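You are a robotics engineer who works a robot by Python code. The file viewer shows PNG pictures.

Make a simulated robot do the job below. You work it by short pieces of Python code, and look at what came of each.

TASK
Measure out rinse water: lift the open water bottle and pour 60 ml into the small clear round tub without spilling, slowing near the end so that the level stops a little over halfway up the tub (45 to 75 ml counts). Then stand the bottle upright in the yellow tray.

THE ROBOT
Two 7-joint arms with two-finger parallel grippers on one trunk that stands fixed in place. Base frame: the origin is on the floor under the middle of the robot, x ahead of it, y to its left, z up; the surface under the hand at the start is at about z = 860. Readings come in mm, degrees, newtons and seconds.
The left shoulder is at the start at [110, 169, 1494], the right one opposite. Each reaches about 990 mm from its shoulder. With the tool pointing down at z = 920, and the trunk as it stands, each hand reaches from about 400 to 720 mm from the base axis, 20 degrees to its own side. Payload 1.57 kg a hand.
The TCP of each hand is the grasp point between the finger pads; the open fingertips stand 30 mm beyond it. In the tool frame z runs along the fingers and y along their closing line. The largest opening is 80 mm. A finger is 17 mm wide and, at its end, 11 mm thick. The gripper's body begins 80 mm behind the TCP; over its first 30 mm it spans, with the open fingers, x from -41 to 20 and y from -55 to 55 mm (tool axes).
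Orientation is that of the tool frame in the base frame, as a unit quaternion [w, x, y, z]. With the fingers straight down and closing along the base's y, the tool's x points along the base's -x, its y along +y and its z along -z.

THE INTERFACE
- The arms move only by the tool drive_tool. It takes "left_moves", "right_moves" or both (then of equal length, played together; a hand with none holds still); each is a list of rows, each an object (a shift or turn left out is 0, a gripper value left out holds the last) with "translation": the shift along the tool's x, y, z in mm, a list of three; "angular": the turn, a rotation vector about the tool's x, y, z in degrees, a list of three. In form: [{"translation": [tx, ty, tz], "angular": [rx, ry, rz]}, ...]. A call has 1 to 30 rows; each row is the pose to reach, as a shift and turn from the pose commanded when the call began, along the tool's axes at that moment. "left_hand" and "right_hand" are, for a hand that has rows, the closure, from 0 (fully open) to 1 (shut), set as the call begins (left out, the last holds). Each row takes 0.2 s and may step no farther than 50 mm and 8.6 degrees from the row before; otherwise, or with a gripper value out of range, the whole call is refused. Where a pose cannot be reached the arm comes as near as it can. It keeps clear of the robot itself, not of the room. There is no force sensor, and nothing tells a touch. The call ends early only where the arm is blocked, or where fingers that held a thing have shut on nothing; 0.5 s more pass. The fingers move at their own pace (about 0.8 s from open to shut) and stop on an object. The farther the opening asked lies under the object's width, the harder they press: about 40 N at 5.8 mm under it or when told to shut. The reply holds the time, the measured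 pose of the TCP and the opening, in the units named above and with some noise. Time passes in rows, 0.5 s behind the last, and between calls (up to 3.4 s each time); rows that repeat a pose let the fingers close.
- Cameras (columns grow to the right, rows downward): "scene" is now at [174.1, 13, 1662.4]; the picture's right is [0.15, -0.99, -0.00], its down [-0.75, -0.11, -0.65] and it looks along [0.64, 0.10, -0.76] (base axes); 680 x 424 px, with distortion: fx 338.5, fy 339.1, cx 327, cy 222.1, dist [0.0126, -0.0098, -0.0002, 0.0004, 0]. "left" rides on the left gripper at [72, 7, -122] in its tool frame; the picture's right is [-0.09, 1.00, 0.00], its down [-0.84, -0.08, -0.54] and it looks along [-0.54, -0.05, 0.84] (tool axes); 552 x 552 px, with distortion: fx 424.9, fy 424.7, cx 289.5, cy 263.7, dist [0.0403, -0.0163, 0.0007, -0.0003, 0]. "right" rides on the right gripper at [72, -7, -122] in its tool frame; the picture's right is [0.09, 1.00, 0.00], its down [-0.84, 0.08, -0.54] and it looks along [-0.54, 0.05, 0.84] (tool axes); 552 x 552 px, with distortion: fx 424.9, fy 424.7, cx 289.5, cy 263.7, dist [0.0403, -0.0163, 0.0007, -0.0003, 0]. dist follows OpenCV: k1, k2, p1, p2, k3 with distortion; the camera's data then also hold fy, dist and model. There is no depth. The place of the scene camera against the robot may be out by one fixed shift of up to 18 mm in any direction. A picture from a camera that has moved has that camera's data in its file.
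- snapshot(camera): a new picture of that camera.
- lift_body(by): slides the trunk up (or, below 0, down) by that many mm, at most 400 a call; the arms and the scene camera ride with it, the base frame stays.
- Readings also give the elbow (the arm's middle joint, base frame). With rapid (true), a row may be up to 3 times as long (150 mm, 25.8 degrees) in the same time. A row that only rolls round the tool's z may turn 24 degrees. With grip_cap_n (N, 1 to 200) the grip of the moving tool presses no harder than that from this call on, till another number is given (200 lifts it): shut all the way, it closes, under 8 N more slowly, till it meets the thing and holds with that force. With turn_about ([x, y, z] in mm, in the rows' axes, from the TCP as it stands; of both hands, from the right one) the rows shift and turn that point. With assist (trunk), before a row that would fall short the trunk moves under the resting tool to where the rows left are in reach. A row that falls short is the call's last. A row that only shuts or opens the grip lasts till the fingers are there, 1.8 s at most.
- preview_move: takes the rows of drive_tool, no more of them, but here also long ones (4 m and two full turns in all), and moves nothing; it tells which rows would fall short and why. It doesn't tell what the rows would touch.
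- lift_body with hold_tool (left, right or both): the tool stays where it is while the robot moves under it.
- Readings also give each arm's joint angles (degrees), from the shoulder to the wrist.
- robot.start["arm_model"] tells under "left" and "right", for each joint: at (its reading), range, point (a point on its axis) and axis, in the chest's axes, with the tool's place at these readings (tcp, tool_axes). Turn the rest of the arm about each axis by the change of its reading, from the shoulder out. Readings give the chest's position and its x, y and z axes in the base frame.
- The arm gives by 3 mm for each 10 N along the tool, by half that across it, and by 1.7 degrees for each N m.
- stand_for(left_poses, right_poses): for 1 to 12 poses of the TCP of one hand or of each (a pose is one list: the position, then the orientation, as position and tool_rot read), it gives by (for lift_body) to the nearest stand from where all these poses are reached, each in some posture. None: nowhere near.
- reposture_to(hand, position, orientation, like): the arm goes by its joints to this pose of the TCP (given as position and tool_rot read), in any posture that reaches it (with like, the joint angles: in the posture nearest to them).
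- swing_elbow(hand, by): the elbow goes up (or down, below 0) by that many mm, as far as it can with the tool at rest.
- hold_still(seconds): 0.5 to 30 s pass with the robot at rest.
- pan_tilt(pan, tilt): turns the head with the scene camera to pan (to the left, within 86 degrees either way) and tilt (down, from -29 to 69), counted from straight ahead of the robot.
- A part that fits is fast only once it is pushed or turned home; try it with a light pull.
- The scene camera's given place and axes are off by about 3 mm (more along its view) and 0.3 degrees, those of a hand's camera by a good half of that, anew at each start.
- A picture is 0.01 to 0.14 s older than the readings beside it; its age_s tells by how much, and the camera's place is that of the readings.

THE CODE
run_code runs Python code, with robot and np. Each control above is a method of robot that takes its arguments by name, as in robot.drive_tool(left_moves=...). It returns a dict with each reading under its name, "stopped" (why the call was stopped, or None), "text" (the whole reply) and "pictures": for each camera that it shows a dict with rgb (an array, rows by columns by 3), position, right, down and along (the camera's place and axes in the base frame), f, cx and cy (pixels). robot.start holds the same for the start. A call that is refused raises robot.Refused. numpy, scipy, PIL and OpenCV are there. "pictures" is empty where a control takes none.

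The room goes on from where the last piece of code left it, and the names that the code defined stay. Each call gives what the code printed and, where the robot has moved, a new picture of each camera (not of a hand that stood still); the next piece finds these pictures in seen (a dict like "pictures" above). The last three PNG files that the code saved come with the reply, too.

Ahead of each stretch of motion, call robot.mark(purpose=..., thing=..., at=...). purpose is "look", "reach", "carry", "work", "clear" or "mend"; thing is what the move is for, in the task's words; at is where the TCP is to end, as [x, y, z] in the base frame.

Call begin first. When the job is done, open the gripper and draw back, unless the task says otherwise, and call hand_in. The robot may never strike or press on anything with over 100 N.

Request:
begin()

```text
The code runs in /workdir/runs/start0.
t: 0.0
left_position: [673.8, 231.1, 1111.3]
left_tool_rot: [-0.001, 0.0, 1.0, 0.0]
left_finger_gap: 80.1
left_joint angles: [51.2, 33.6, -29.8, 0.8, 9.4, -32.8, 9.4]
left_elbow: [477.5, 265.5, 1385.0]
right_position: [665.0, -255.9, 1112.1]
right_tool_rot: [-0.001, 0.001, 1.0, 0.0]
right_finger_gap: 79.9
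right_joint angles: [56.1, 33.5, -31.3, 1.0, 9.5, -32.9, 7.7]
right_elbow: [470.0, -281.0, 1385.3]
trunk travel left (down, up): [-808.0, 82.0]
chest position: [4.1, -0.1, 1406.8]
chest axes: [[1.0, 0.0, -0.0034], [0.0, 1.0, 0.0001], [0.0034, -0.0001, 1.0]]
head pan, tilt: [8.4, 49.3]
at 0 s; pictures: scene, right, left
```

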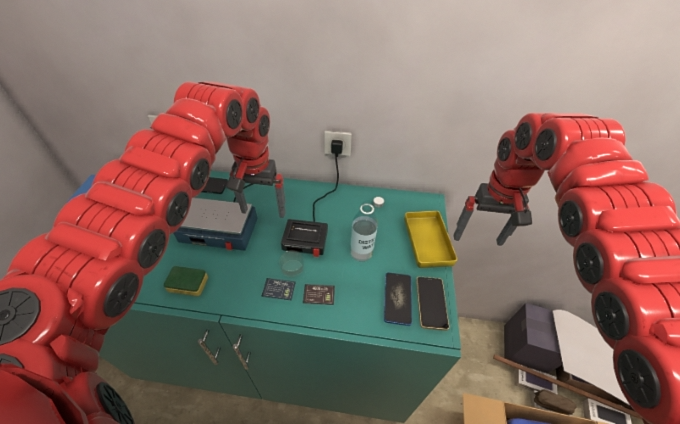

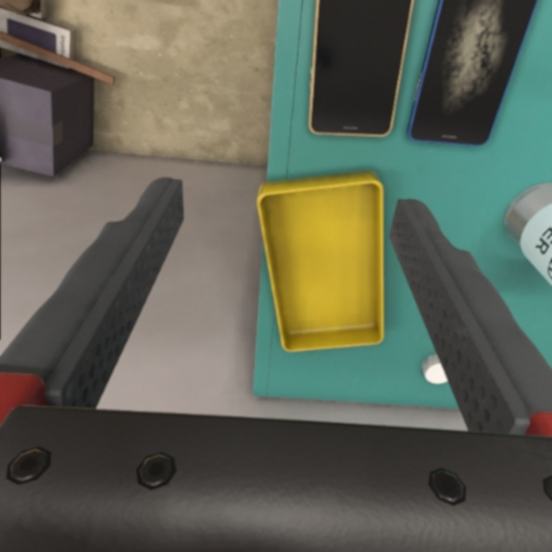

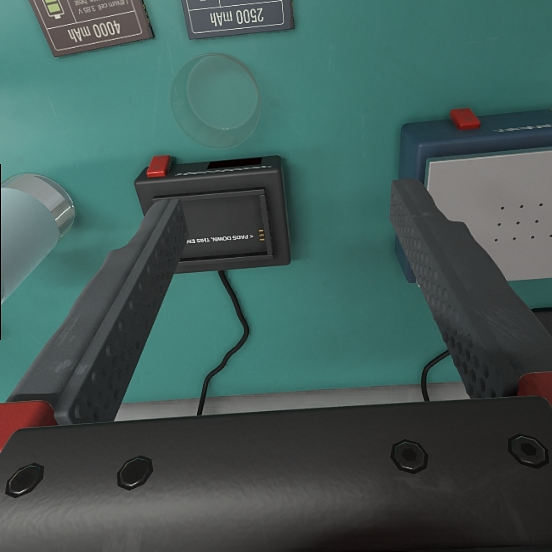

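```python
import cv2, json
from PIL import Image
print(robot.start.keys())
for k,v in robot.start.items():
    if k not in ('pictures',): print(k, v)
P=robot.start['pictures']
for c in P:
    print(c,{k:v for k,v in P[c].items() if k!='rgb'})
def crop(p,x0,y0,x1,y1,s,name):
    im=Image.fromarray(p['rgb'][y0:y1,x0:x1]).resize(((x1-x0)*s,(y1-y0)*s),Image.BICUBIC); im.save(name)
crop(P['scene'],255,175,475,335,5,'a.png')
crop(P['left'],140,20,300,180,6,'b.png')
```

```text
dict_keys(['stopped', 'text', 't', 'left_position', 'left_tool_rot', 'left_finger_gap', 'left_joint angles', 'left_elbow', 'right_position', 'right_tool_rot', 'right_finger_gap', 'right_joint angles', 'right_elbow', 'trunk travel left (down, up)', 'chest position', 'chest axes', 'head pan, tilt', 'pictures', 'arm_model'])
stopped None
text t: 0.0
left_position: [673.8, 231.1, 1111.3]
left_tool_rot: [-0.001, 0.0, 1.0, 0.0]
left_finger_gap: 80.1
left_joint angles: [51.2, 33.6, -29.8, 0.8, 9.4, -32.8, 9.4]
left_elbow: [477.5, 265.5, 1385.0]
right_position: [665.0, -255.9, 1112.1]
right_tool_rot: [-0.001, 0.001, 1.0, 0.0]
right_finger_gap: 79.9
right_joint angles: [56.1, 33.5, -31.3, 1.0, 9.5, -32.9, 7.7]
right_elbow: [470.0, -281.0, 1385.3]
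trunk travel left (down, up): [-808.0, 82.0]
chest position: [4.1, -0.1, 1406.8]
chest axes: [[1.0, 0.0, -0.0034], [0.0, 1.0, 0.0001], [0.0034, -0.0001, 1.0]]
head pan, tilt: [8.4, 49.3]
t 0.0
left_position [673.8, 231.1, 1111.3]
left_tool_rot [-0.001, 0.0, 1.0, 0.0]
left_finger_gap 80.1
left_joint angles [51.2, 33.6, -29.8, 0.8, 9.4, -32.8, 9.4]
left_elbow [477.5, 265.5, 1385.0]
right_position [665.0, -255.9, 1112.1]
right_tool_rot [-0.001, 0.001, 1.0, 0.0]
right_finger_gap 79.9
right_joint angles [56.1, 33.5, -31.3, 1.0, 9.5, -32.9, 7.7]
right_elbow [470.0, -281.0, 1385.3]
trunk travel left (down, up) [-808.0, 82.0]
chest position [4.1, -0.1, 1406.8]
chest axes [[1.0, 0.0, -0.0034], [0.0, 1.0, 0.0001], [0.0034, -0.0001, 1.0]]
head pan, tilt [8.4, 49.3]
arm_model {'left': {'at': [51.16, 33.6, -29.82, 0.75, 9.4, -32.77, 9.42], 'range': [[-141.0, 141.0], [-24.0, 37.0], [-36.0, 36.0], [-17.0, 37.0], [-164.0, 164.0], [-39.0, 39.0], [-172.0, 172.0]], 'point': [[104.9, 169.5, 85.9], [158.7, 235.6, -69.2], [247.2, 299.9, -48.7], [473.0, 263.7, -21.7], [529.2, 254.4, -13.1], [665.2, 231.8, -76.7], [665.5, 231.8, -136.7]], 'axis': [[-0.0034, 0.0001, 1.0], [2.3365, -1.8816, 0.0081], [-0.2418, -0.2918, 1.9638], [-0.5495, -3.9086, -0.6485], [-0.9754, 0.162, -0.1496], [-0.4911, -2.9595, -0.0022], [-0.0053, 0.0001, 1.0]], 'slides': [False, False, False, False, False, False, False], 'tcp': [666.4, 231.8, -291.7], 'tool_axes': [[-1.0, 0.0001, -0.0053], [0.0001, 1.0, -0.0001], [0.0053, -0.0001, -1.0]]}, 'right': {'at': [56.14, 33.53, -31.3, 1.03, 9.52, -32.94, 7.68], 'range': [[-141.0, 141.0], [-24.0, 37.0], [-36.0, 36.0], [-17.0, 37.0], [-164.0, 164.0], [-39.0, 39.0], [-172.0, 172.0]], 'point': [[104.9, -169.3, 85.9], [152.7, -239.7, -69.3], [236.0, -310.2, -49.4], [463.0, -281.8, -23.1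], [519.3, -274.3, -14.0], [656.2, -256.2, -76.7], [656.6, -256.2, -136.7]], 'axis': [[0.0034, -0.0001, -1.0], [-2.4911, -1.6716, -0.0084], [0.2114, -0.3052, -1.9652], [0.4148, -3.9243, 0.6542], [0.9788, 0.1299, 0.1585], [0.3945, -2.974, 0.0008], [0.0054, 0.0004, -1.0]], 'slides': [False, False, False, False, False, False, False], 'tcp': [657.4, -256.1, -291.7], 'tool_axes': [[-1.0, 0.0021, -0.0054], [0.0021, 1.0, 0.0005], [0.0054, 0.0004, -1.0]]}}
scene {'position': array([ 174.1,   13. , 1662.4]), 'right': array([ 1.465e-01, -9.892e-01, -6.000e-04]), 'down': array([-0.7518, -0.111 , -0.6499]), 'along': array([ 0.6429,  0.0956, -0.76  ]), 'f': 338.5, 'cx': 327.0, 'cy': 222.1, 'fy': 339.1, 'dist': array([ 0.0126, -0.0098, -0.0002,  0.0004,  0.    ]), 'model': 'radial', 'age_s': 0.101}
right {'position': array([ 594.4, -262.1, 1233.4]), 'right': array([-0.0908,  0.9958,  0.0022]), 'down': array([0.8379, 0.0752, 0.5405]), 'along': array([ 0.5381,  0.0508, -0.8413]), 'f': 424.9, 'cx': 289.5, 'cy': 263.7, 'fy': 424.7, 'dist': array([ 0.0403, -0.0163,  0.0007, -0.0003,  0.    ]), 'model': 'radial', 'age_s': 0.125}
left {'position': array([ 602.6,  238.1, 1234.2]), 'right': array([ 9.300e-02,  9.956e-01, -2.000e-04]), 'down': array([ 0.8385, -0.0782,  0.5391]), 'along': array([ 0.5368, -0.0503, -0.8422]), 'f': 424.9, 'cx': 289.5, 'cy': 263.7, 'fy': 424.7, 'dist': array([ 0.0403, -0.0163,  0.0007, -0.0003,  0.    ]), 'model': 'radial', 'age_s': 0.117}
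at 0 s; pictures: a.png, b.png
```

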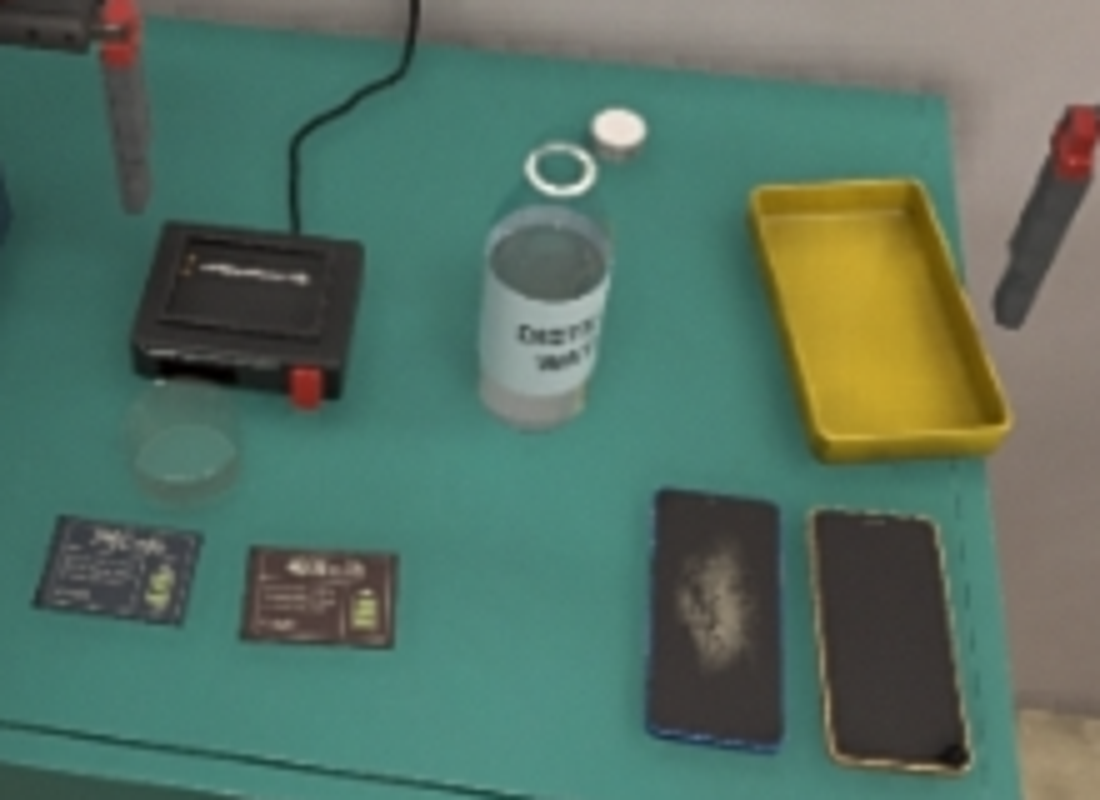

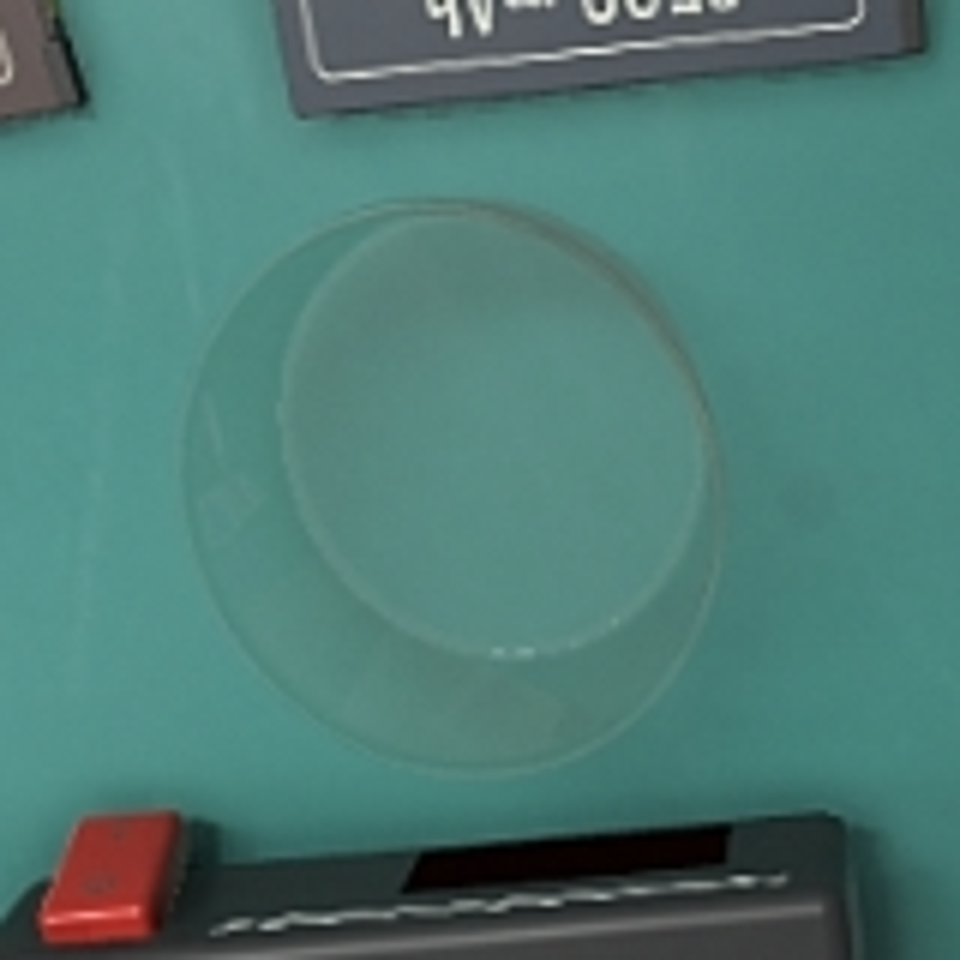

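```python
from scipy.spatial.transform import Rotation as Rot
from scipy.optimize import least_squares
np.set_printoptions(precision=2,suppress=True,linewidth=150)
def K(p): return np.array([[p['f'],0,p['cx']],[0,p['fy'],p['cy']],[0,0,1.]])
def Rc(p): return np.array([p['right'],p['down'],p['along']])
def ray(p,u,v):
    n=cv2.undistortPoints(np.array([[[u,v]]],float),K(p),np.array(p['dist']))[0,0]
    d=Rc(p).T@np.array([n[0],n[1],1]); return d/np.linalg.norm(d)
def proj(p,X):
    X=np.atleast_2d(np.array(X,float)); c=(X-p['position'])@Rc(p).T
    return cv2.projectPoints(c,np.zeros(3),np.zeros(3),K(p),np.array(p['dist']))[0][:,0]
def onz(p,u,v,z):
    d=ray(p,u,v); return p['position']+d*(z-p['position'][2])/d[2]
def tri(*obs):
    A=np.zeros((3,3));b=np.zeros(3)
    for p,u,v in obs:
        d=ray(p,u,v);M=np.eye(3)-np.outer(d,d);A+=M;b+=M@p['position']
    X=np.linalg.solve(A,b)
    return X,[np.linalg.norm(np.cross(X-p['position'],ray(p,u,v))).round(1) for p,u,v in obs]
S,L,R=P['scene'],P['left'],P['right']
def sc(x,y): return (255+(x+.5)/5-.5,175+(y+.5)/5-.5)
def lc(x,y): return (140+(x+.5)/6-.5,20+(y+.5)/6-.5)
print('card corner', tri((S,*sc(204,531)),(L,*lc(299,120))))
print('card corner', tri((S,*sc(60,516)),(L,*lc(925,50))))
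print('card2 corner', tri((S,*sc(250,546)),(L,*lc(84,103))))
print('card2 corner', tri((S,*sc(399,553)),(L,55,56)))
print('cap', tri((S,*sc(619,129)),(R,437,373)))
print('table corner', tri((S,*sc(945,98)),(R,253,396)))
print('tray corner', tri((S,*sc(920,181)),(R,283,350)))
print('tray corner', tri((S,*sc(750,187)),(R,383,343)))
print('tray corner', tri((S,*sc(1012,432)),(R,258,196)))
print('tray corner', tri((S,*sc(818,440)),(R,382,181)))
crop(R,230,100,552,420,3,'a.png')
crop(L,0,140,150,320,6,'b.png')
crop(S,340,190,400,270,12,'c.png')
```

```text
card corner (array([625.63, 163.23, 876.36]), [np.float64(2.5), np.float64(2.5)])
card corner (array([625.36, 241.65, 872.57]), [np.float64(3.1), np.float64(3.1)])
card2 corner (array([621.32, 137.31, 875.22]), [np.float64(2.8), np.float64(2.8)])
card2 corner (array([628.09,  59.52, 875.44]), [np.float64(1.9), np.float64(1.9)])
cap (array([978.93, -40.49, 855.15]), [np.float64(2.5), np.float64(2.5)])
table corner (array([1072.96, -267.5 ,  827.14]), [np.float64(4.7), np.float64(4.7)])
tray corner (array([ 962.1 , -235.66,  851.89]), [np.float64(1.5), np.float64(1.5)])
tray corner (array([ 923.19, -123.6 ,  870.3 ]), [np.float64(1.4), np.float64(1.4)])
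tray corner (array([ 764.05, -274.65,  855.79]), [np.float64(2.6), np.float64(2.6)])
tray corner (array([ 734.59, -162.67,  866.49]), [np.float64(2.5), np.float64(2.5)])
at 0 s; pictures: a.png, b.png, c.png
```

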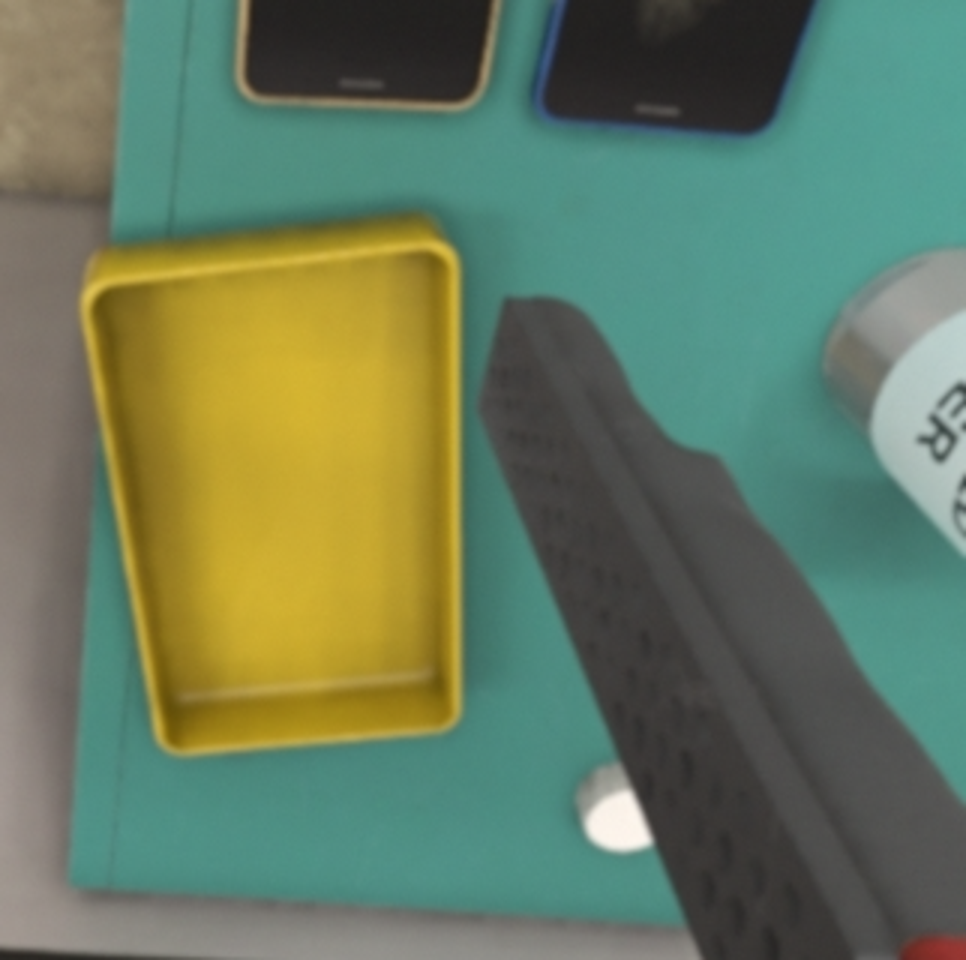

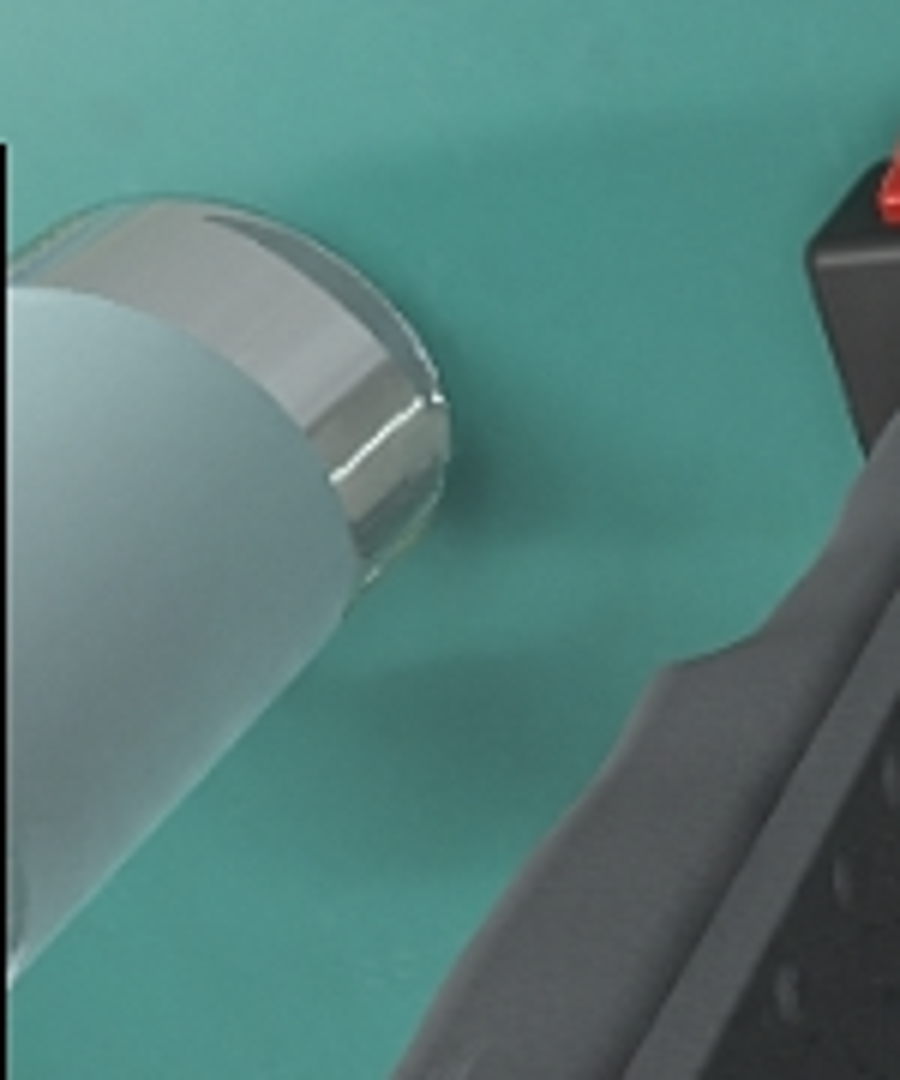

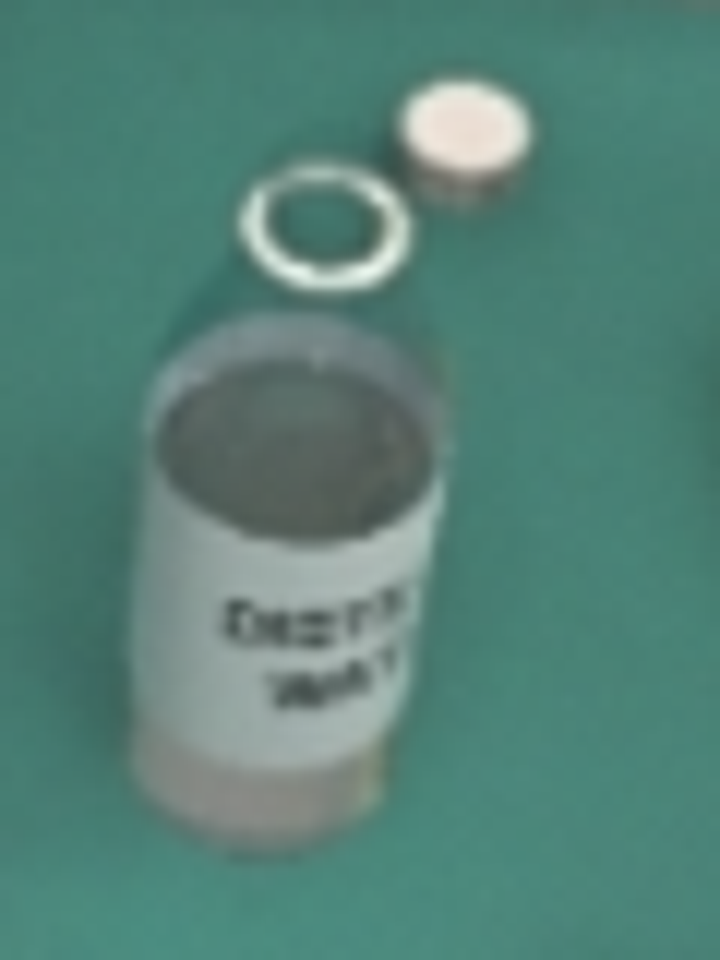

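```python
def snap(cam,n=1):
    rs=[robot.snapshot(camera=cam) for i in range(n)]
    p=dict(rs[-1]['pictures'][cam])
    p['rgb']=np.mean([r['pictures'][cam]['rgb'].astype(float) for r in rs],0).round().astype(np.uint8)
    return p
r=robot.snapshot(camera='scene'); print(r['text'])
S=snap('scene',4);L=snap('left',3);R=snap('right',3)
def crop(p,x0,y0,x1,y1,s,name,grid=10,pts=None,gain=1):
    a=p['rgb'][y0:y1,x0:x1].astype(float)
    if gain!=1:
        m=np.median(a.reshape(-1,3),0); a=(a-m)*gain+128
    im=cv2.resize(np.clip(a,0,255).astype(np.uint8),None,fx=s,fy=s,interpolation=cv2.INTER_CUBIC)
    if grid:
        for x in range((x0//grid+1)*grid,x1,grid):
            X=int((x-x0+.5)*s);cv2.line(im,(X,0),(X,8),(255,255,0),1);cv2.putText(im,str(x),(X-12,20),0,.4,(255,255,0),1)
        for y in range((y0//grid+1)*grid,y1,grid):
            Y=int((y-y0+.5)*s);cv2.line(im,(0,Y),(8,Y),(255,255,0),1);cv2.putText(im,str(y),(10,Y+4),0,.4,(255,255,0),1)
    if pts is not None:
        for u,v in pts:
            if abs(u)<5000 and abs(v)<5000: cv2.circle(im,(int((u-x0+.5)*s),int((v-y0+.5)*s)),1,(255,0,255),-1)
    Image.fromarray(im).save(name)
def q2R(q): return Rot.from_quat([q[1],q[2],q[3],q[0]]).as_matrix()
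def R2q(M):
    q=Rot.from_matrix(M).as_quat(); return [q[3],q[0],q[1],q[2]]
def tips(r,h):
    M=q2R(r[h+'_tool_rot']);t=np.array(r[h+'_position']);g=r[h+'_finger_gap']/2
    return np.array([t+M@np.array([x,s*y,30]) for s in(-1,1) for x in(-8.5,8.5) for y in(g,g+11)])
st=robot.start
crop(S,225,165,345,310,7,'a.png',pts=proj(S,tips(st,'left')))
crop(S,370,180,530,340,6,'b.png',pts=proj(S,tips(st,'right')))
print(proj(S,tips(st,'left')),proj(S,tips(st,'right')))
```

```text
taken
[[283.32 211.68]
 [287.96 212.2 ]
 [281.61 217.13]
 [286.32 217.65]
 [249.89 207.98]
 [245.35 207.47]
 [247.73 213.31]
 [243.13 212.79]] [[502.73 238.84]
 [508.06 239.44]
 [504.22 245.11]
 [509.63 245.73]
 [464.5  234.53]
 [459.31 233.94]
 [465.4  240.66]
 [460.13 240.06]]
at 0 s; pictures: a.png, b.png
```

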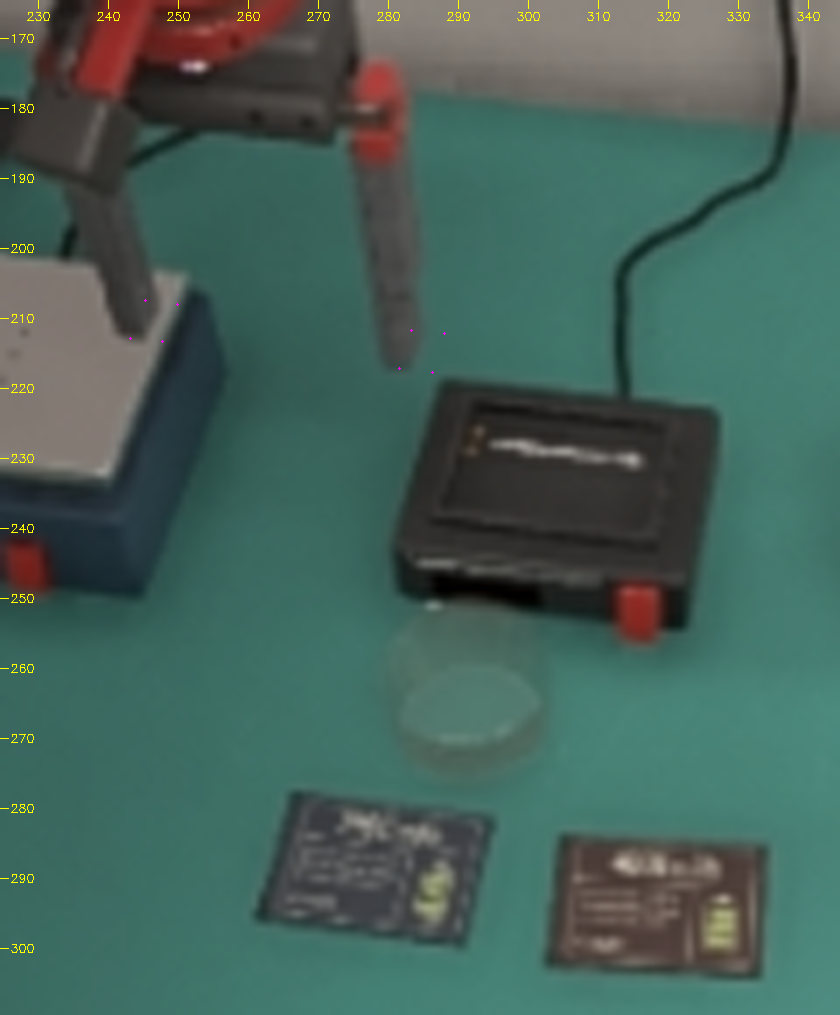

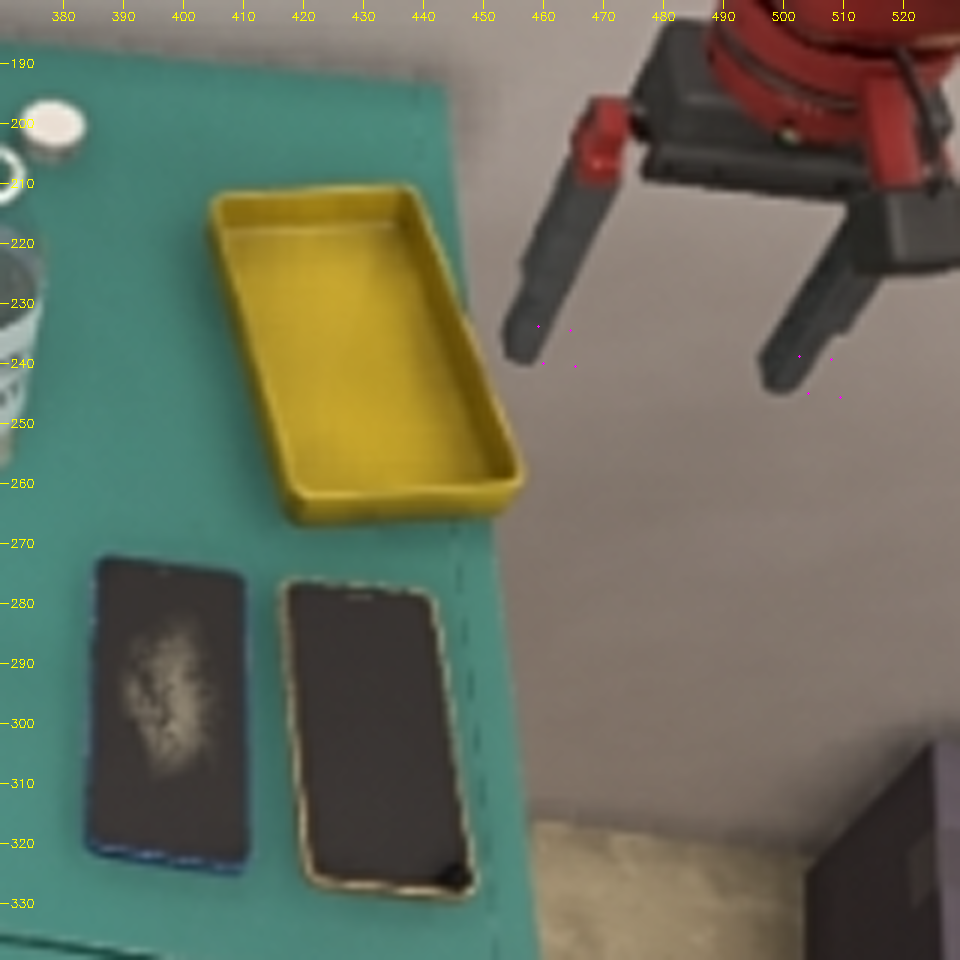

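```python
def c2(x0,y0,s): return lambda x,y:(x0+(x+.5)/s-.5,y0+(y+.5)/s-.5)
sa=c2(225,165,7);sb=c2(370,180,6);rc=c2(230,100,3)
obs=[ # scene px, cam, px, known height above table or None
(sa(495,816),'L',lc(299,120),4),(sa(291,792),'L',lc(925,50),4),(sa(561,834),'L',lc(84,103),4),(sa(768,845),'L',(55,56),4),
(sb(448,88),'R',rc(70,889),0),
(sb(360,596),'R',rc(362,84),9),(sb(166,571),'R',rc(657,111),9),
(sb(53,122),'R',rc(624,820),None),
(sb(412,189),'R',rc(168,745),None),(sb(214,197),'R',rc(453,725),None),(sb(519,484),'R',rc(92,291),None),(sb(297,493),'R',rc(447,250),None),
(sa(443,379),'L',(290,265),None),(sa(639,595),'L',(159,167),None)]
tp=[(sa(400,352),tips(st,'left')[:4].mean(0)),(sa(135,320),tips(st,'left')[4:].mean(0)),(sb(779,375),tips(st,'right')[:4].mean(0)),(sb(520,345),tips(st,'right')[4:].mean(0))]
def adj(p,dp,dr):
    q=dict(p);M=Rot.from_rotvec(np.radians(dr)).as_matrix()
    q['position']=p['position']+dp
    for k in('right','down','along'): q[k]=M@p[k]
    return q
def res(x):
    s=adj(S,x[:3],x[3:6]);C={'L':adj(L,x[6:9],x[9:12]),'R':adj(R,x[12:15],x[15:18])};zt=x[18]
    e=list(x[:3]/10)+list(x[3:6]/.3)+list(x[6:9]/2)+list(x[9:12]/.2)+list(x[12:15]/2)+list(x[15:18]/.2)+[(zt-860)/10]
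    for i,(a,c,b,h) in enumerate(obs):
        X=x[19+3*i:22+3*i]
        e+=list((proj(s,X)[0]-a)/.5)+list((proj(C[c],X)[0]-b)/1.)
        if h is not None: e.append((X[2]-zt-h)/2)
    for a,X in tp: e+=list((proj(s,X)[0]-a)/1.)
    return e
x0=np.r_[np.zeros(18),860,np.concatenate([onz(S,*o[0],865) for o in obs])]
f=least_squares(res,x0);x=f.x
print(x[:19],f.cost);print(x[19:].reshape(-1,3))
dS=x[:6].copy();S2=adj(S,x[:3],x[3:6]);L2=adj(L,x[6:9],x[9:12]);R2=adj(R,x[12:15],x[15:18]);ZT=x[18]
print(np.sqrt(np.diag(np.linalg.inv(f.jac.T@f.jac)))[:19])
```

```text
[ -6.22  -8.6    5.99  -0.12  -0.11   0.01   0.74   0.24   1.    -0.02  -0.04   0.07   0.01   0.1   -0.17   0.03   0.09  -0.08 859.84] 7.184393986975719
[[ 629.14  158.52  863.79]
 [ 628.43  239.33  863.63]
 [ 624.97  131.66  863.84]
 [ 631.64   51.85  864.03]
 [1037.35 -268.82  860.3 ]
 [ 686.47 -201.44  869.3 ]
 [ 687.42 -116.    867.98]
 [ 963.37  -49.65  872.7 ]
 [ 925.63 -235.53  887.77]
 [ 904.94 -133.66  888.93]
 [ 748.29 -273.1   885.37]
 [ 726.67 -171.71  886.02]
 [ 820.13  218.88  897.06]
 [ 717.55  118.16  893.17]]
[3.14 3.75 3.18 0.22 0.23 0.19 1.6  1.62 1.77 0.18 0.18 0.19 1.58 1.6  1.76 0.18 0.17 0.18 2.8 ]
at 0 s; pictures: none, as the robot has not moved
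```

```python
def circ(c,r,n=90,ax=None):
    t=np.linspace(0,2*np.pi,n,endpoint=False)
    if ax is None: return np.array(c)+r*np.c_[np.cos(t),np.sin(t),0*t]
    ax=np.array(ax,float);a=np.cross(ax,[0.3,0.2,1]);a/=np.linalg.norm(a);b=np.cross(ax,a)
    return np.array(c)+r*(np.outer(np.cos(t),a)+np.outer(np.sin(t),b))
def cres(p,pts,c,r): return [np.linalg.norm(onz(p,u,v,c[2])[:2]-c[:2])-r for u,v in pts]
rimL=[lc(*a) for a in[(430,198),(300,228),(215,325),(181,460),(215,610),(320,725),(480,779),(620,738),(700,640),(729,510),(690,360),(580,238)]]
botL=[lc(*a) for a in[(281,420),(320,290),(440,211),(320,555),(400,625),(510,657),(620,622),(690,530),(707,460)]]
rimS=[sa(*a) for a in[(385,668),(461,598),(541,672),(455,743),(420,733),(510,730)]]
botS=[sa(*a) for a in[(470,781),(400,735),(546,725),(470,665)]]
f=least_squares(lambda x:cres(L2,rimL,x[[0,1,2]],x[3])+cres(L2,botL,np.r_[x[:2],862],x[4])+list(.3*np.array(cres(S2,rimS,x[[0,1,2]],x[3]))),[680,180,900,30,28])
print('tub',f.x,f.fun);TUB=f.x
lb=c2(0,140,6);scc=c2(340,190,12)
bL=[lb(*a) for a in[(60,225),(160,193),(260,210),(350,268),(420,350),(450,430),(442,490)]]
bR=[rc(*a) for a in[(950,248),(900,262),(850,305),(824,360)]]
bS=[scc(*a) for a in[(135,770),(180,835),(260,860),(340,842),(385,790)]]
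f=least_squares(lambda x:cres(L2,bL,np.r_[x[:2],862],x[2])+cres(R2,bR,np.r_[x[:2],862],x[2])+list(.5*np.array(cres(S2,bS,np.r_[x[:2],862],x[2]))),[750,0,32])
print('bottle base',f.x,f.fun);B=f.x
ring=[scc(*a) for a in[(241,222),(325,160),(412,230),(328,293),(265,180),(390,275),(265,270),(388,182)]]
ltop=[scc(*a) for a in[(150,440),(200,515),(300,547),(400,520),(447,440),(300,315),(200,345),(400,345)]]
lbotS=[scc(*a) for a in[(170,745),(260,772),(350,755)]]
lbotL=[lb(*a) for a in[(30,288),(120,298),(220,350),(300,430),(345,520),(358,580)]]
lbotR=[rc(*a) for a in[(960,312),(915,345),(880,395),(871,430)]]
wat=[scc(*a) for a in[(160,440),(210,378),(300,358),(390,385),(435,450)]]
for nm,ff in dict(ring=lambda x:cres(S2,ring,np.r_[B[:2],x[0]],x[1]),ltop=lambda x:cres(S2,ltop,np.r_[B[:2],x[0]],x[1]),wat=lambda x:cres(S2,wat,np.r_[B[:2],x[0]],x[1]),
   lbot=lambda x:cres(S2,lbotS,np.r_[B[:2],x[0]],x[1])+cres(L2,lbotL,np.r_[B[:2],x[0]],x[1])+cres(R2,lbotR,np.r_[B[:2],x[0]],x[1])).items():
    f=least_squares(ff,[{'ring':1030,'lbot':890}.get(nm,970),25]);print(nm,f.x,f.fun)
for z in(1000,1020,1040): print(onz(S2,*scc(327,227),z))
```

```text
tub [670.04 176.23 900.29  34.24  29.02] [ 0.09  0.37 -0.45 -0.5   0.11 -0.1   0.24  0.31 -0.18 -0.02  0.32  0.77  0.19 -0.2  -0.14  0.98  0.15 -0.09 -0.43 -0.47  0.02 -0.78  0.17 -1.5
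 -0.3  -0.47 -0.33]
bottle base [751.53 -10.79  29.43] [ 2.87  0.94 -0.12 -1.78 -1.51  0.37  1.82  0.01 -0.95 -2.46 -0.61  0.41  0.5   0.29  0.6   1.07]
ring [1050.67   18.26] [-0.07  0.71 -1.07  0.47 -0.21 -0.38  0.44  0.11]
ltop [985.54  33.06] [ 0.6   0.95  0.2  -0.91 -1.29  0.36 -0.91  1.  ]
wat [974.24  30.86] [-0.09 -0.58 -0.34  0.85  0.16]
lbot [905.8   34.41] [ 3.38  1.44  0.07 -1.34  0.05 -0.01 -0.48 -0.53  0.55 -0.32 -0.87 -1.18 -0.77]
[ 799.07  -11.65 1000.  ]
[ 780.18  -11.17 1020.  ]
[ 761.29  -10.69 1040.  ]
at 0 s; pictures: none, as the robot has not moved
```

```python
def sres(p,pts,c,r):
    e=[]
    for u,v in pts:
        d=ray(p,u,v)[:2];d/=np.linalg.norm(d);w=np.array(c[:2])-p['position'][:2]
        e.append(abs(d[0]*w[1]-d[1]*w[0])-r)
    return e
sL=[lb(*a) for a in[(340,625),(200,778),(15,975)]];sR=[rc(*a) for a in[(880,452),(960,552)]]
sS=[scc(*a) for a in[(140,560),(133,690),(436,520),(412,690)]]
def ff(x):
    c=x[:2];r=x[2]
    return np.r_[sres(L2,sL,c,r),sres(R2,sR,c,r),.5*np.array(sres(S2,sS,c,r)),cres(L2,lbotL,np.r_[c,x[3]],r),cres(R2,lbotR,np.r_[c,x[3]],r),.5*np.array(cres(S2,lbotS,np.r_[c,x[3]],r)),
      .5*np.array(cres(S2,ltop,np.r_[c,x[4]],r)),.5*np.array(cres(S2,ring,np.r_[c,x[5]],x[6])),cres(L2,bL,np.r_[c,x[7]],x[8]),cres(R2,bR,np.r_[c,x[7]],x[8]),.5*np.array(cres(S2,bS,np.r_[c,x[7]],x[8])),.5*np.array(cres(S2,wat,np.r_[c,x[9]],x[10]))]
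f=least_squares(ff,[752,-11,32,900,985,1050,18,865,30,975,31]);print(f.x,f.fun);B=f.x
pts=np.vstack([circ(np.r_[B[:2],z],r,40) for z,r in[(B[3],B[2]),(B[4],B[2]),(B[5],B[6]),(B[7],B[8])]])
crop(S,340,190,400,270,12,'a.png',pts=proj(S2,pts))
crop(S,340,190,400,270,12,'b.png',gain=4)
```

```text
[ 751.25  -10.4    33.16  904.61  985.88 1050.98   18.25  868.     31.98  974.76   30.74] [ 0.32  0.57  0.48 -1.59  0.55 -0.43 -0.99 -0.3   0.4  -0.96  0.1  -0.15 -0.56 -0.27  1.16  0.06 -0.36 -0.31  0.43  1.74  0.78  0.33  0.06  0.31
  0.06 -0.38 -0.52  0.11 -0.66  0.55 -0.22  0.33 -0.34  0.25 -0.25 -0.05  0.1   0.17 -0.22  0.07  0.39 -0.62 -0.68  0.03  0.13 -0.1   0.47 -0.52
 -0.14 -0.42  0.79  0.93  0.81  0.26 -0.19 -0.43 -0.21  0.53  0.29]
at 0 s; pictures: a.png, b.png
```

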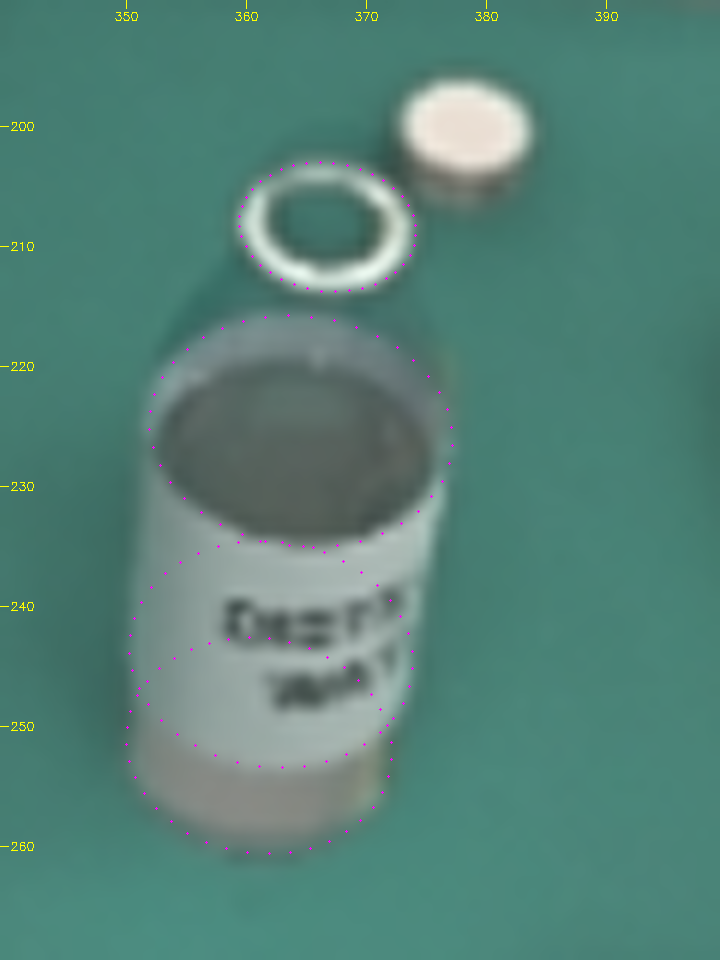

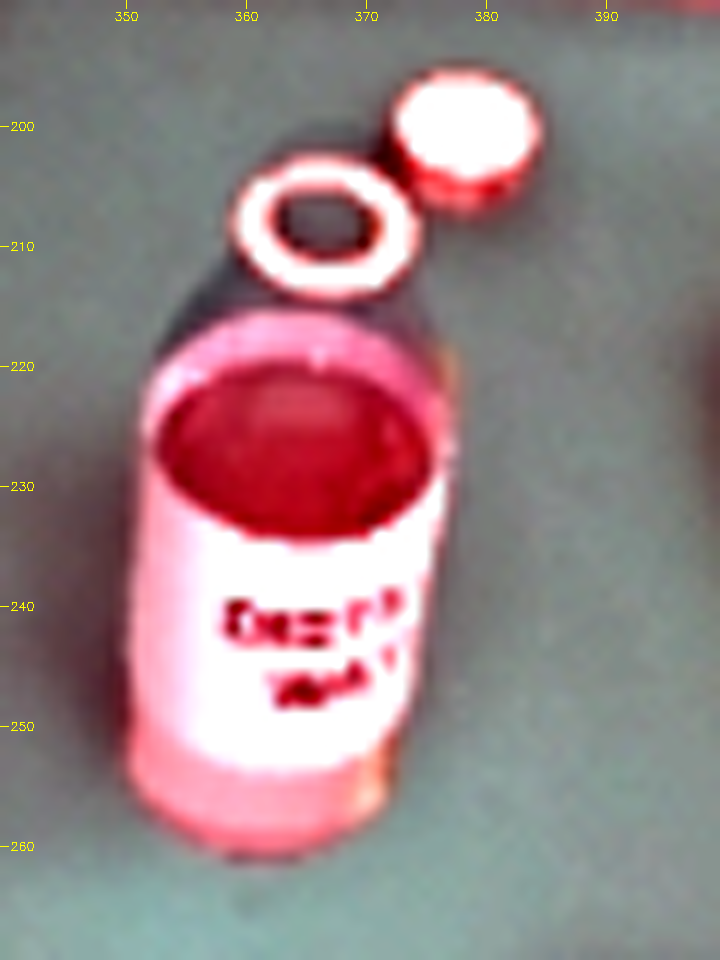

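```python
def Rz(a): return Rot.from_euler('z',a,degrees=True).as_matrix()
def Rgrasp(psi,p):
    c,s=np.cos(np.radians(p)),np.sin(np.radians(p))
    z=np.array([c,0,-s]);y=np.array([0,1.,0]);x=np.cross(y,z)
    return Rz(psi)@np.c_[x,y,z]
def Rtilt(th,phi=90):
    d=np.array([np.cos(np.radians(phi)),np.sin(np.radians(phi)),0]);ax=np.cross([0,0,1],d)
    return Rot.from_rotvec(ax*np.radians(th)).as_matrix()
cmd=[np.array(st['right_position']),q2R(st['right_tool_rot'])]
def rows(poses):
    t0,R0=cmd
    return [dict(translation=(R0.T@(np.array(t)-t0)).tolist(),angular=np.degrees(Rot.from_matrix(R0.T@M).as_rotvec()).tolist()) for t,M in poses]
HG=90;HB=205;RL=13
def pourpose(lip,th,psi,p,phi=90):
    T=Rtilt(th,phi);d=np.array([np.cos(np.radians(phi)),np.sin(np.radians(phi)),0])
    return np.array(lip)-T@(d*RL+np.array([0,0,HB-HG])),T@Rgrasp(psi,p)
for psi,p in[(20,20),(35,20),(45,20)]:
    G=Rgrasp(psi,p);g=np.r_[B[:2],860+HG]
    ps=[(g-110*G[:,2],G),(g,G),(g+[0,0,40],G),pourpose([690,110,1040],40,psi,p),pourpose([670,166,955],70,psi,p),pourpose([670,166,930],83,psi,p),pourpose([690,110,1040],40,psi,p),(g+[0,0,60],G),([815,-205,1010],Rgrasp(10,p)),([815,-205,953],Rgrasp(10,p))]
    r=robot.preview_move(right_moves=rows(ps));print(psi,p,r['text'])
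print(r)
```

```text
20 20 every row is in reach
35 20 every row is in reach
45 20 every row is in reach
{'stopped': None, 'text': 'every row is in reach', 'every row is in reach': '', 'pictures': {}}
at 0 s; pictures: scene
```

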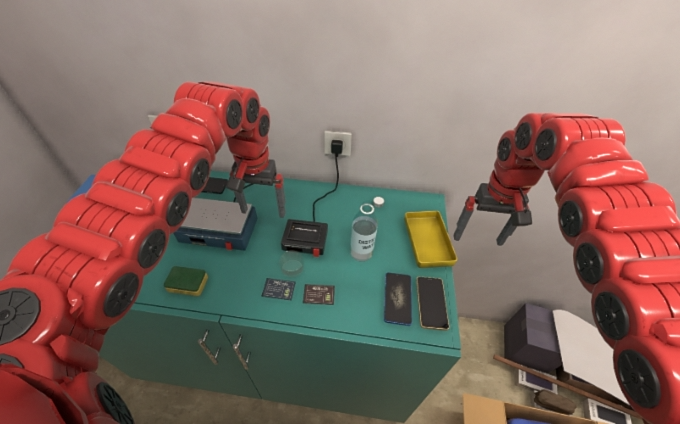

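```python
AM=st['arm_model']['right'];CH=np.array(st['chest position']);CA=np.array(st['chest axes']).T
def fk(q,full=False):
    M=np.eye(3);t=np.zeros(3);pts=[]
    for i in range(7):
        p=np.array(AM['point'][i]);pts.append(CH+CA@(M@p+t))
        Ri=Rot.from_rotvec(np.array(AM['axis'][i])*np.radians(q[i]-AM['at'][i])).as_matrix()
        t=t+M@(p-Ri@p);M=M@Ri
    out=(CH+CA@(M@np.array(AM['tcp'])+t),CA@M@np.array(AM['tool_axes']).T)
    return (*out,np.array(pts)) if full else out
W=np.linalg.norm(AM['axis'],axis=1);lo,hi=np.array(AM['range']).T
def ik(t,M,q0):
    def e(q):
        a,b=fk(q);return np.r_[a-t,200*Rot.from_matrix(b@M.T).as_rotvec(),.05*W*(q-q0)]
    f=least_squares(e,np.clip(q0,lo+.01,hi-.01),bounds=(lo,hi));return f.x,np.linalg.norm(f.fun[:6])
def lerp(a,b,s):
    return (np.array(a[0])*(1-s)+np.array(b[0])*s, a[1]@Rot.from_rotvec(s*Rot.from_matrix(a[1].T@b[1]).as_rotvec()).as_matrix())
for psi,p in[(15,20),(30,20),(45,20)]:
    G=Rgrasp(psi,p);g=np.r_[B[:2],860+HG]
    ps=[tuple(cmd),(g-110*G[:,2],G),(g,G),(g+[0,0,40],G),pourpose([690,110,1040],40,psi,p),pourpose([670,166,955],70,psi,p),pourpose([670,166,930],83,psi,p),pourpose([690,110,1040],40,psi,p),(g+[0,0,60],G),([815,-205,1010],Rgrasp(10,p)),([815,-205,953],Rgrasp(10,p))]
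    q=np.array(AM['at']);print(psi)
    for a,b in zip(ps,ps[1:]):
        for s in np.linspace(0,1,7)[1:]: q,e=ik(*lerp(a,b,s),q)
        J=fk(q,True)[2];print(q.round(0),round(e,1),'elbow',J[3].round(0),'wrist',J[5].round(0),'tcp',np.round(b[0]))
```

```text
15
[ 37.  22. -28. -13.  12.  16. -26.] 0.0 elbow [ 482. -172. 1244.] wrist [ 456.  -89. 1061.] tcp [651. -37. 988.]
[ 20.  20. -18.  -5.   6.   7. -22.] 0.0 elbow [ 490. -137. 1200.] wrist [ 556.  -63. 1024.] tcp [751. -10. 950.]
[ 24.  23. -21.  -7.  12.   8. -24.] 0.0 elbow [ 501. -142. 1241.] wrist [ 556.  -63. 1064.] tcp [751. -10. 990.]
[  0.  23. -12. -11.  38.  15. -69.] 0.0 elbow [ 496.  -49. 1235.] wrist [ 495.   33. 1050.] tcp [690.  26. 960.]
[ -18.   20.   -4.   -7.   55.   16. -107.] 0.0 elbow [ 451.    5. 1177.] wrist [ 475.  105. 1002.] tcp [670.  53. 928.]
[ -23.   19.   -1.   -5.   61.   17. -123.] 0.0 elbow [ 434.   12. 1158.] wrist [475. 117. 990.] tcp [670.  50. 929.]
[  2.  23. -13. -11.  38.  15. -70.] 0.0 elbow [ 495.  -53. 1233.] wrist [ 495.   33. 1050.] tcp [690.  26. 960.]
[ 26.  24. -23.  -8.  16.   8. -26.] 0.0 elbow [ 502. -147. 1259.] wrist [ 556.  -63. 1084.] tcp [ 751.  -10. 1010.]
[ 39.  23. -21.  -4. -24.   3.   8.] 0.1 elbow [ 495. -246. 1246.] wrist [ 616. -240. 1084.] tcp [ 815 -205 1010]
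[ 26.  19. -13.  -0. -47.   3.  30.] 0.1 elbow [ 486. -205. 1177.] wrist [ 616. -240. 1027.] tcp [ 815 -205  953]
30
[  94.    0.  -30.   -4.   24.   -5. -129.] 0.2 elbow [ 330. -280. 1113.] wrist [ 487. -163. 1061.] tcp [662. -62. 988.]
[ 40.  10. -20.   7.  51. -10. -99.] 0.1 elbow [ 403. -188. 1096.] wrist [ 576. -111. 1024.] tcp [751. -10. 950.]
[  52.   11.  -26.    3.   45.   -8. -100.] 0.0 elbow [ 414. -211. 1132.] wrist [ 576. -111. 1064.] tcp [751. -10. 990.]
[  42.   15.  -29.   -4.   49.    8. -123.] 0.0 elbow [ 445. -167. 1178.] wrist [ 515.   -4. 1082.] tcp [690.  26. 960.]
[  16.   16.  -21.   -3.   63.   14. -143.] 0.0 elbow [ 444.  -74. 1157.] wrist [ 495.   88. 1048.] tcp [670.  53. 928.]
[   7.   17.  -17.   -3.   68.   16. -153.] 0.0 elbow [ 443.  -47. 1153.] wrist [ 495.  111. 1038.] tcp [670.  50. 929.]
[  42.   15.  -29.   -4.   49.    8. -123.] 0.0 elbow [ 444. -167. 1177.] wrist [ 515.   -4. 1082.] tcp [690.  26. 960.]
[  54.   12.  -28.    1.   52.   -6. -107.] 0.0 elbow [ 421. -224. 1147.] wrist [ 576. -111. 1084.] tcp [ 751.  -10. 1010.]
[ 52.  16. -20.   3.  62.  -6. -96.] 0.0 elbow [ 433. -294. 1150.] wrist [ 616. -240. 1084.] tcp [ 815 -205 1010]
[  20.   15.   -0.    3.  109.  -10. -123.] 1.0 elbow [ 430. -256. 1107.] wrist [ 616. -240. 1028.] tcp [ 815 -205  953]
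45
[  76.   11.  -29.   -2.   41.  -13. -117.] 0.1 elbow [ 380. -322. 1149.] wrist [ 535. -226. 1061.] tcp [678. -83. 988.]
[  28.   14.  -10.    5.   68.  -16. -106.] 0.1 elbow [ 436. -218. 1108.] wrist [ 608. -153. 1024.] tcp [751. -10. 950.]
[  43.   15.  -20.    2.   59.  -14. -106.] 0.0 elbow [ 445. -240. 1144.] wrist [ 608. -153. 1064.] tcp [751. -10. 990.]
[  33.   23.  -25.   -8.   55.    2. -111.] 0.0 elbow [ 493. -169. 1251.] wrist [ 547.  -36. 1108.] tcp [690.  26. 960.]
[   2.   24.  -13.  -10.   74.    9. -135.] 0.0 elbow [ 497.  -52. 1243.] wrist [ 527.   74. 1087.] tcp [670.  53. 928.]
[  -7.   23.   -9.  -10.   82.   12. -149.] 0.0 elbow [ 487.  -21. 1232.] wrist [ 527.  106. 1080.] tcp [670.  50. 929.]
[  34.   22.  -26.   -8.   58.    2. -116.] 0.0 elbow [ 490. -174. 1245.] wrist [ 547.  -36. 1108.] tcp [690.  26. 960.]
[  46.   17.  -21.   -1.   66.  -12. -113.] 0.0 elbow [ 454. -253. 1167.] wrist [ 608. -153. 1084.] tcp [ 751.  -10. 1010.]
[  51.   16.  -19.    2.   74.   -6. -109.] 0.0 elbow [ 431. -295. 1145.] wrist [ 616. -240. 1084.] tcp [ 815 -205 1010]
[  21.   15.   -0.    2.  110.  -10. -125.] 0.7 elbow [ 431. -256. 1107.] wrist [ 616. -240. 1027.] tcp [ 815 -205  953]
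at 0 s; pictures: none, as the robot has not moved
```

```python
PSI,PIT=15,18
G=Rgrasp(PSI,PIT);g=np.r_[B[:2],860+HG]
def ss(s): return s*s*(3-2*s)
def chk(ps):
    a=[tuple(cmd)]+list(ps)
    return max(np.linalg.norm(np.array(x[0])-y[0]) for x,y in zip(a,a[1:])),max(np.degrees(Rot.from_matrix(x[1].T@y[1]).magnitude()) for x,y in zip(a,a[1:]))
def go(ps,quiet=False,**kw):
    global last
    r=robot.drive_tool(right_moves=rows(ps),**kw);last=r
    if r['stopped'] is None: cmd[0],cmd[1]=np.array(ps[-1][0],float),ps[-1][1]
    else: cmd[0],cmd[1]=np.array(r['right_position']),q2R(r['right_tool_rot'])
    if not quiet or r['stopped']:
        print(r['text']);print('err',np.array(r['right_position'])-ps[-1][0],np.degrees(Rot.from_matrix(q2R(r['right_tool_rot'])@ps[-1][1].T).as_rotvec()))
    return r
pre=g-110*G[:,2];a=tuple(cmd);ctrl=pre-35*G[:,2]+[0,-15,10]
ps=[]
for s in ss(np.linspace(0,1,16)[1:]):
    ps.append(((1-s)**2*a[0]+2*s*(1-s)*ctrl+s*s*pre,lerp(a,(pre,G),s)[1]))
print(chk(ps),robot.preview_move(right_moves=rows(ps))['text'])
robot.mark(purpose='reach',thing='water bottle',at=g.tolist())
r=go(ps,right_hand=0)
```

```text
(np.float64(30.720324775558208), np.float64(7.336189023453384)) right hand would fall short: row 3, 4, 5 (row 3: joint 3, 6 at its end (1 is at the shoulder); short by 10.0 mm and 2.0 degrees; another posture of the arm reaches the last pose; with assist the robot looks for a place from which the rows are in reach)
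t: 1.8
left_position: [673.6, 230.7, 1110.8]
left_tool_rot: [-0.002, 0.0, 1.0, 0.0]
left_finger_gap: 80.1
left_joint angles: [51.1, 33.7, -29.8, 0.6, 9.6, -32.7, 9.4]
left_elbow: [478.9, 262.3, 1388.7]
right_position: [658.5, -225.5, 1095.9]
right_tool_rot: [0.05, -0.008, 0.999, 0.006]
right_finger_gap: 79.9
right_joint angles: [54.8, 20.7, -37.0, 11.7, -31.6, -39.3, -2.8]
right_elbow: [442.2, -221.9, 1296.2]
right hand out of reach, approached as far as the arm can: row 3 (row 3: joint 3, 6 at its end (1 is at the shoulder); short by 10.0 mm and 2.0 degrees)
right joints allow a turn about the tool's z of: [170.0, -170.0]
trunk travel left (down, up): [-808.0, 82.0]
chest position: [4.3, 0.3, 1406.5]
chest axes: [[1.0, -0.0001, -0.0035], [0.0001, 1.0, -0.0002], [0.0035, 0.0002, 1.0]]
head pan, tilt: [8.4, 49.3]
err [   8.3  -188.02  111.91] [ -8.65  65.84 -12.07]
at 2 s; pictures: scene, right
```

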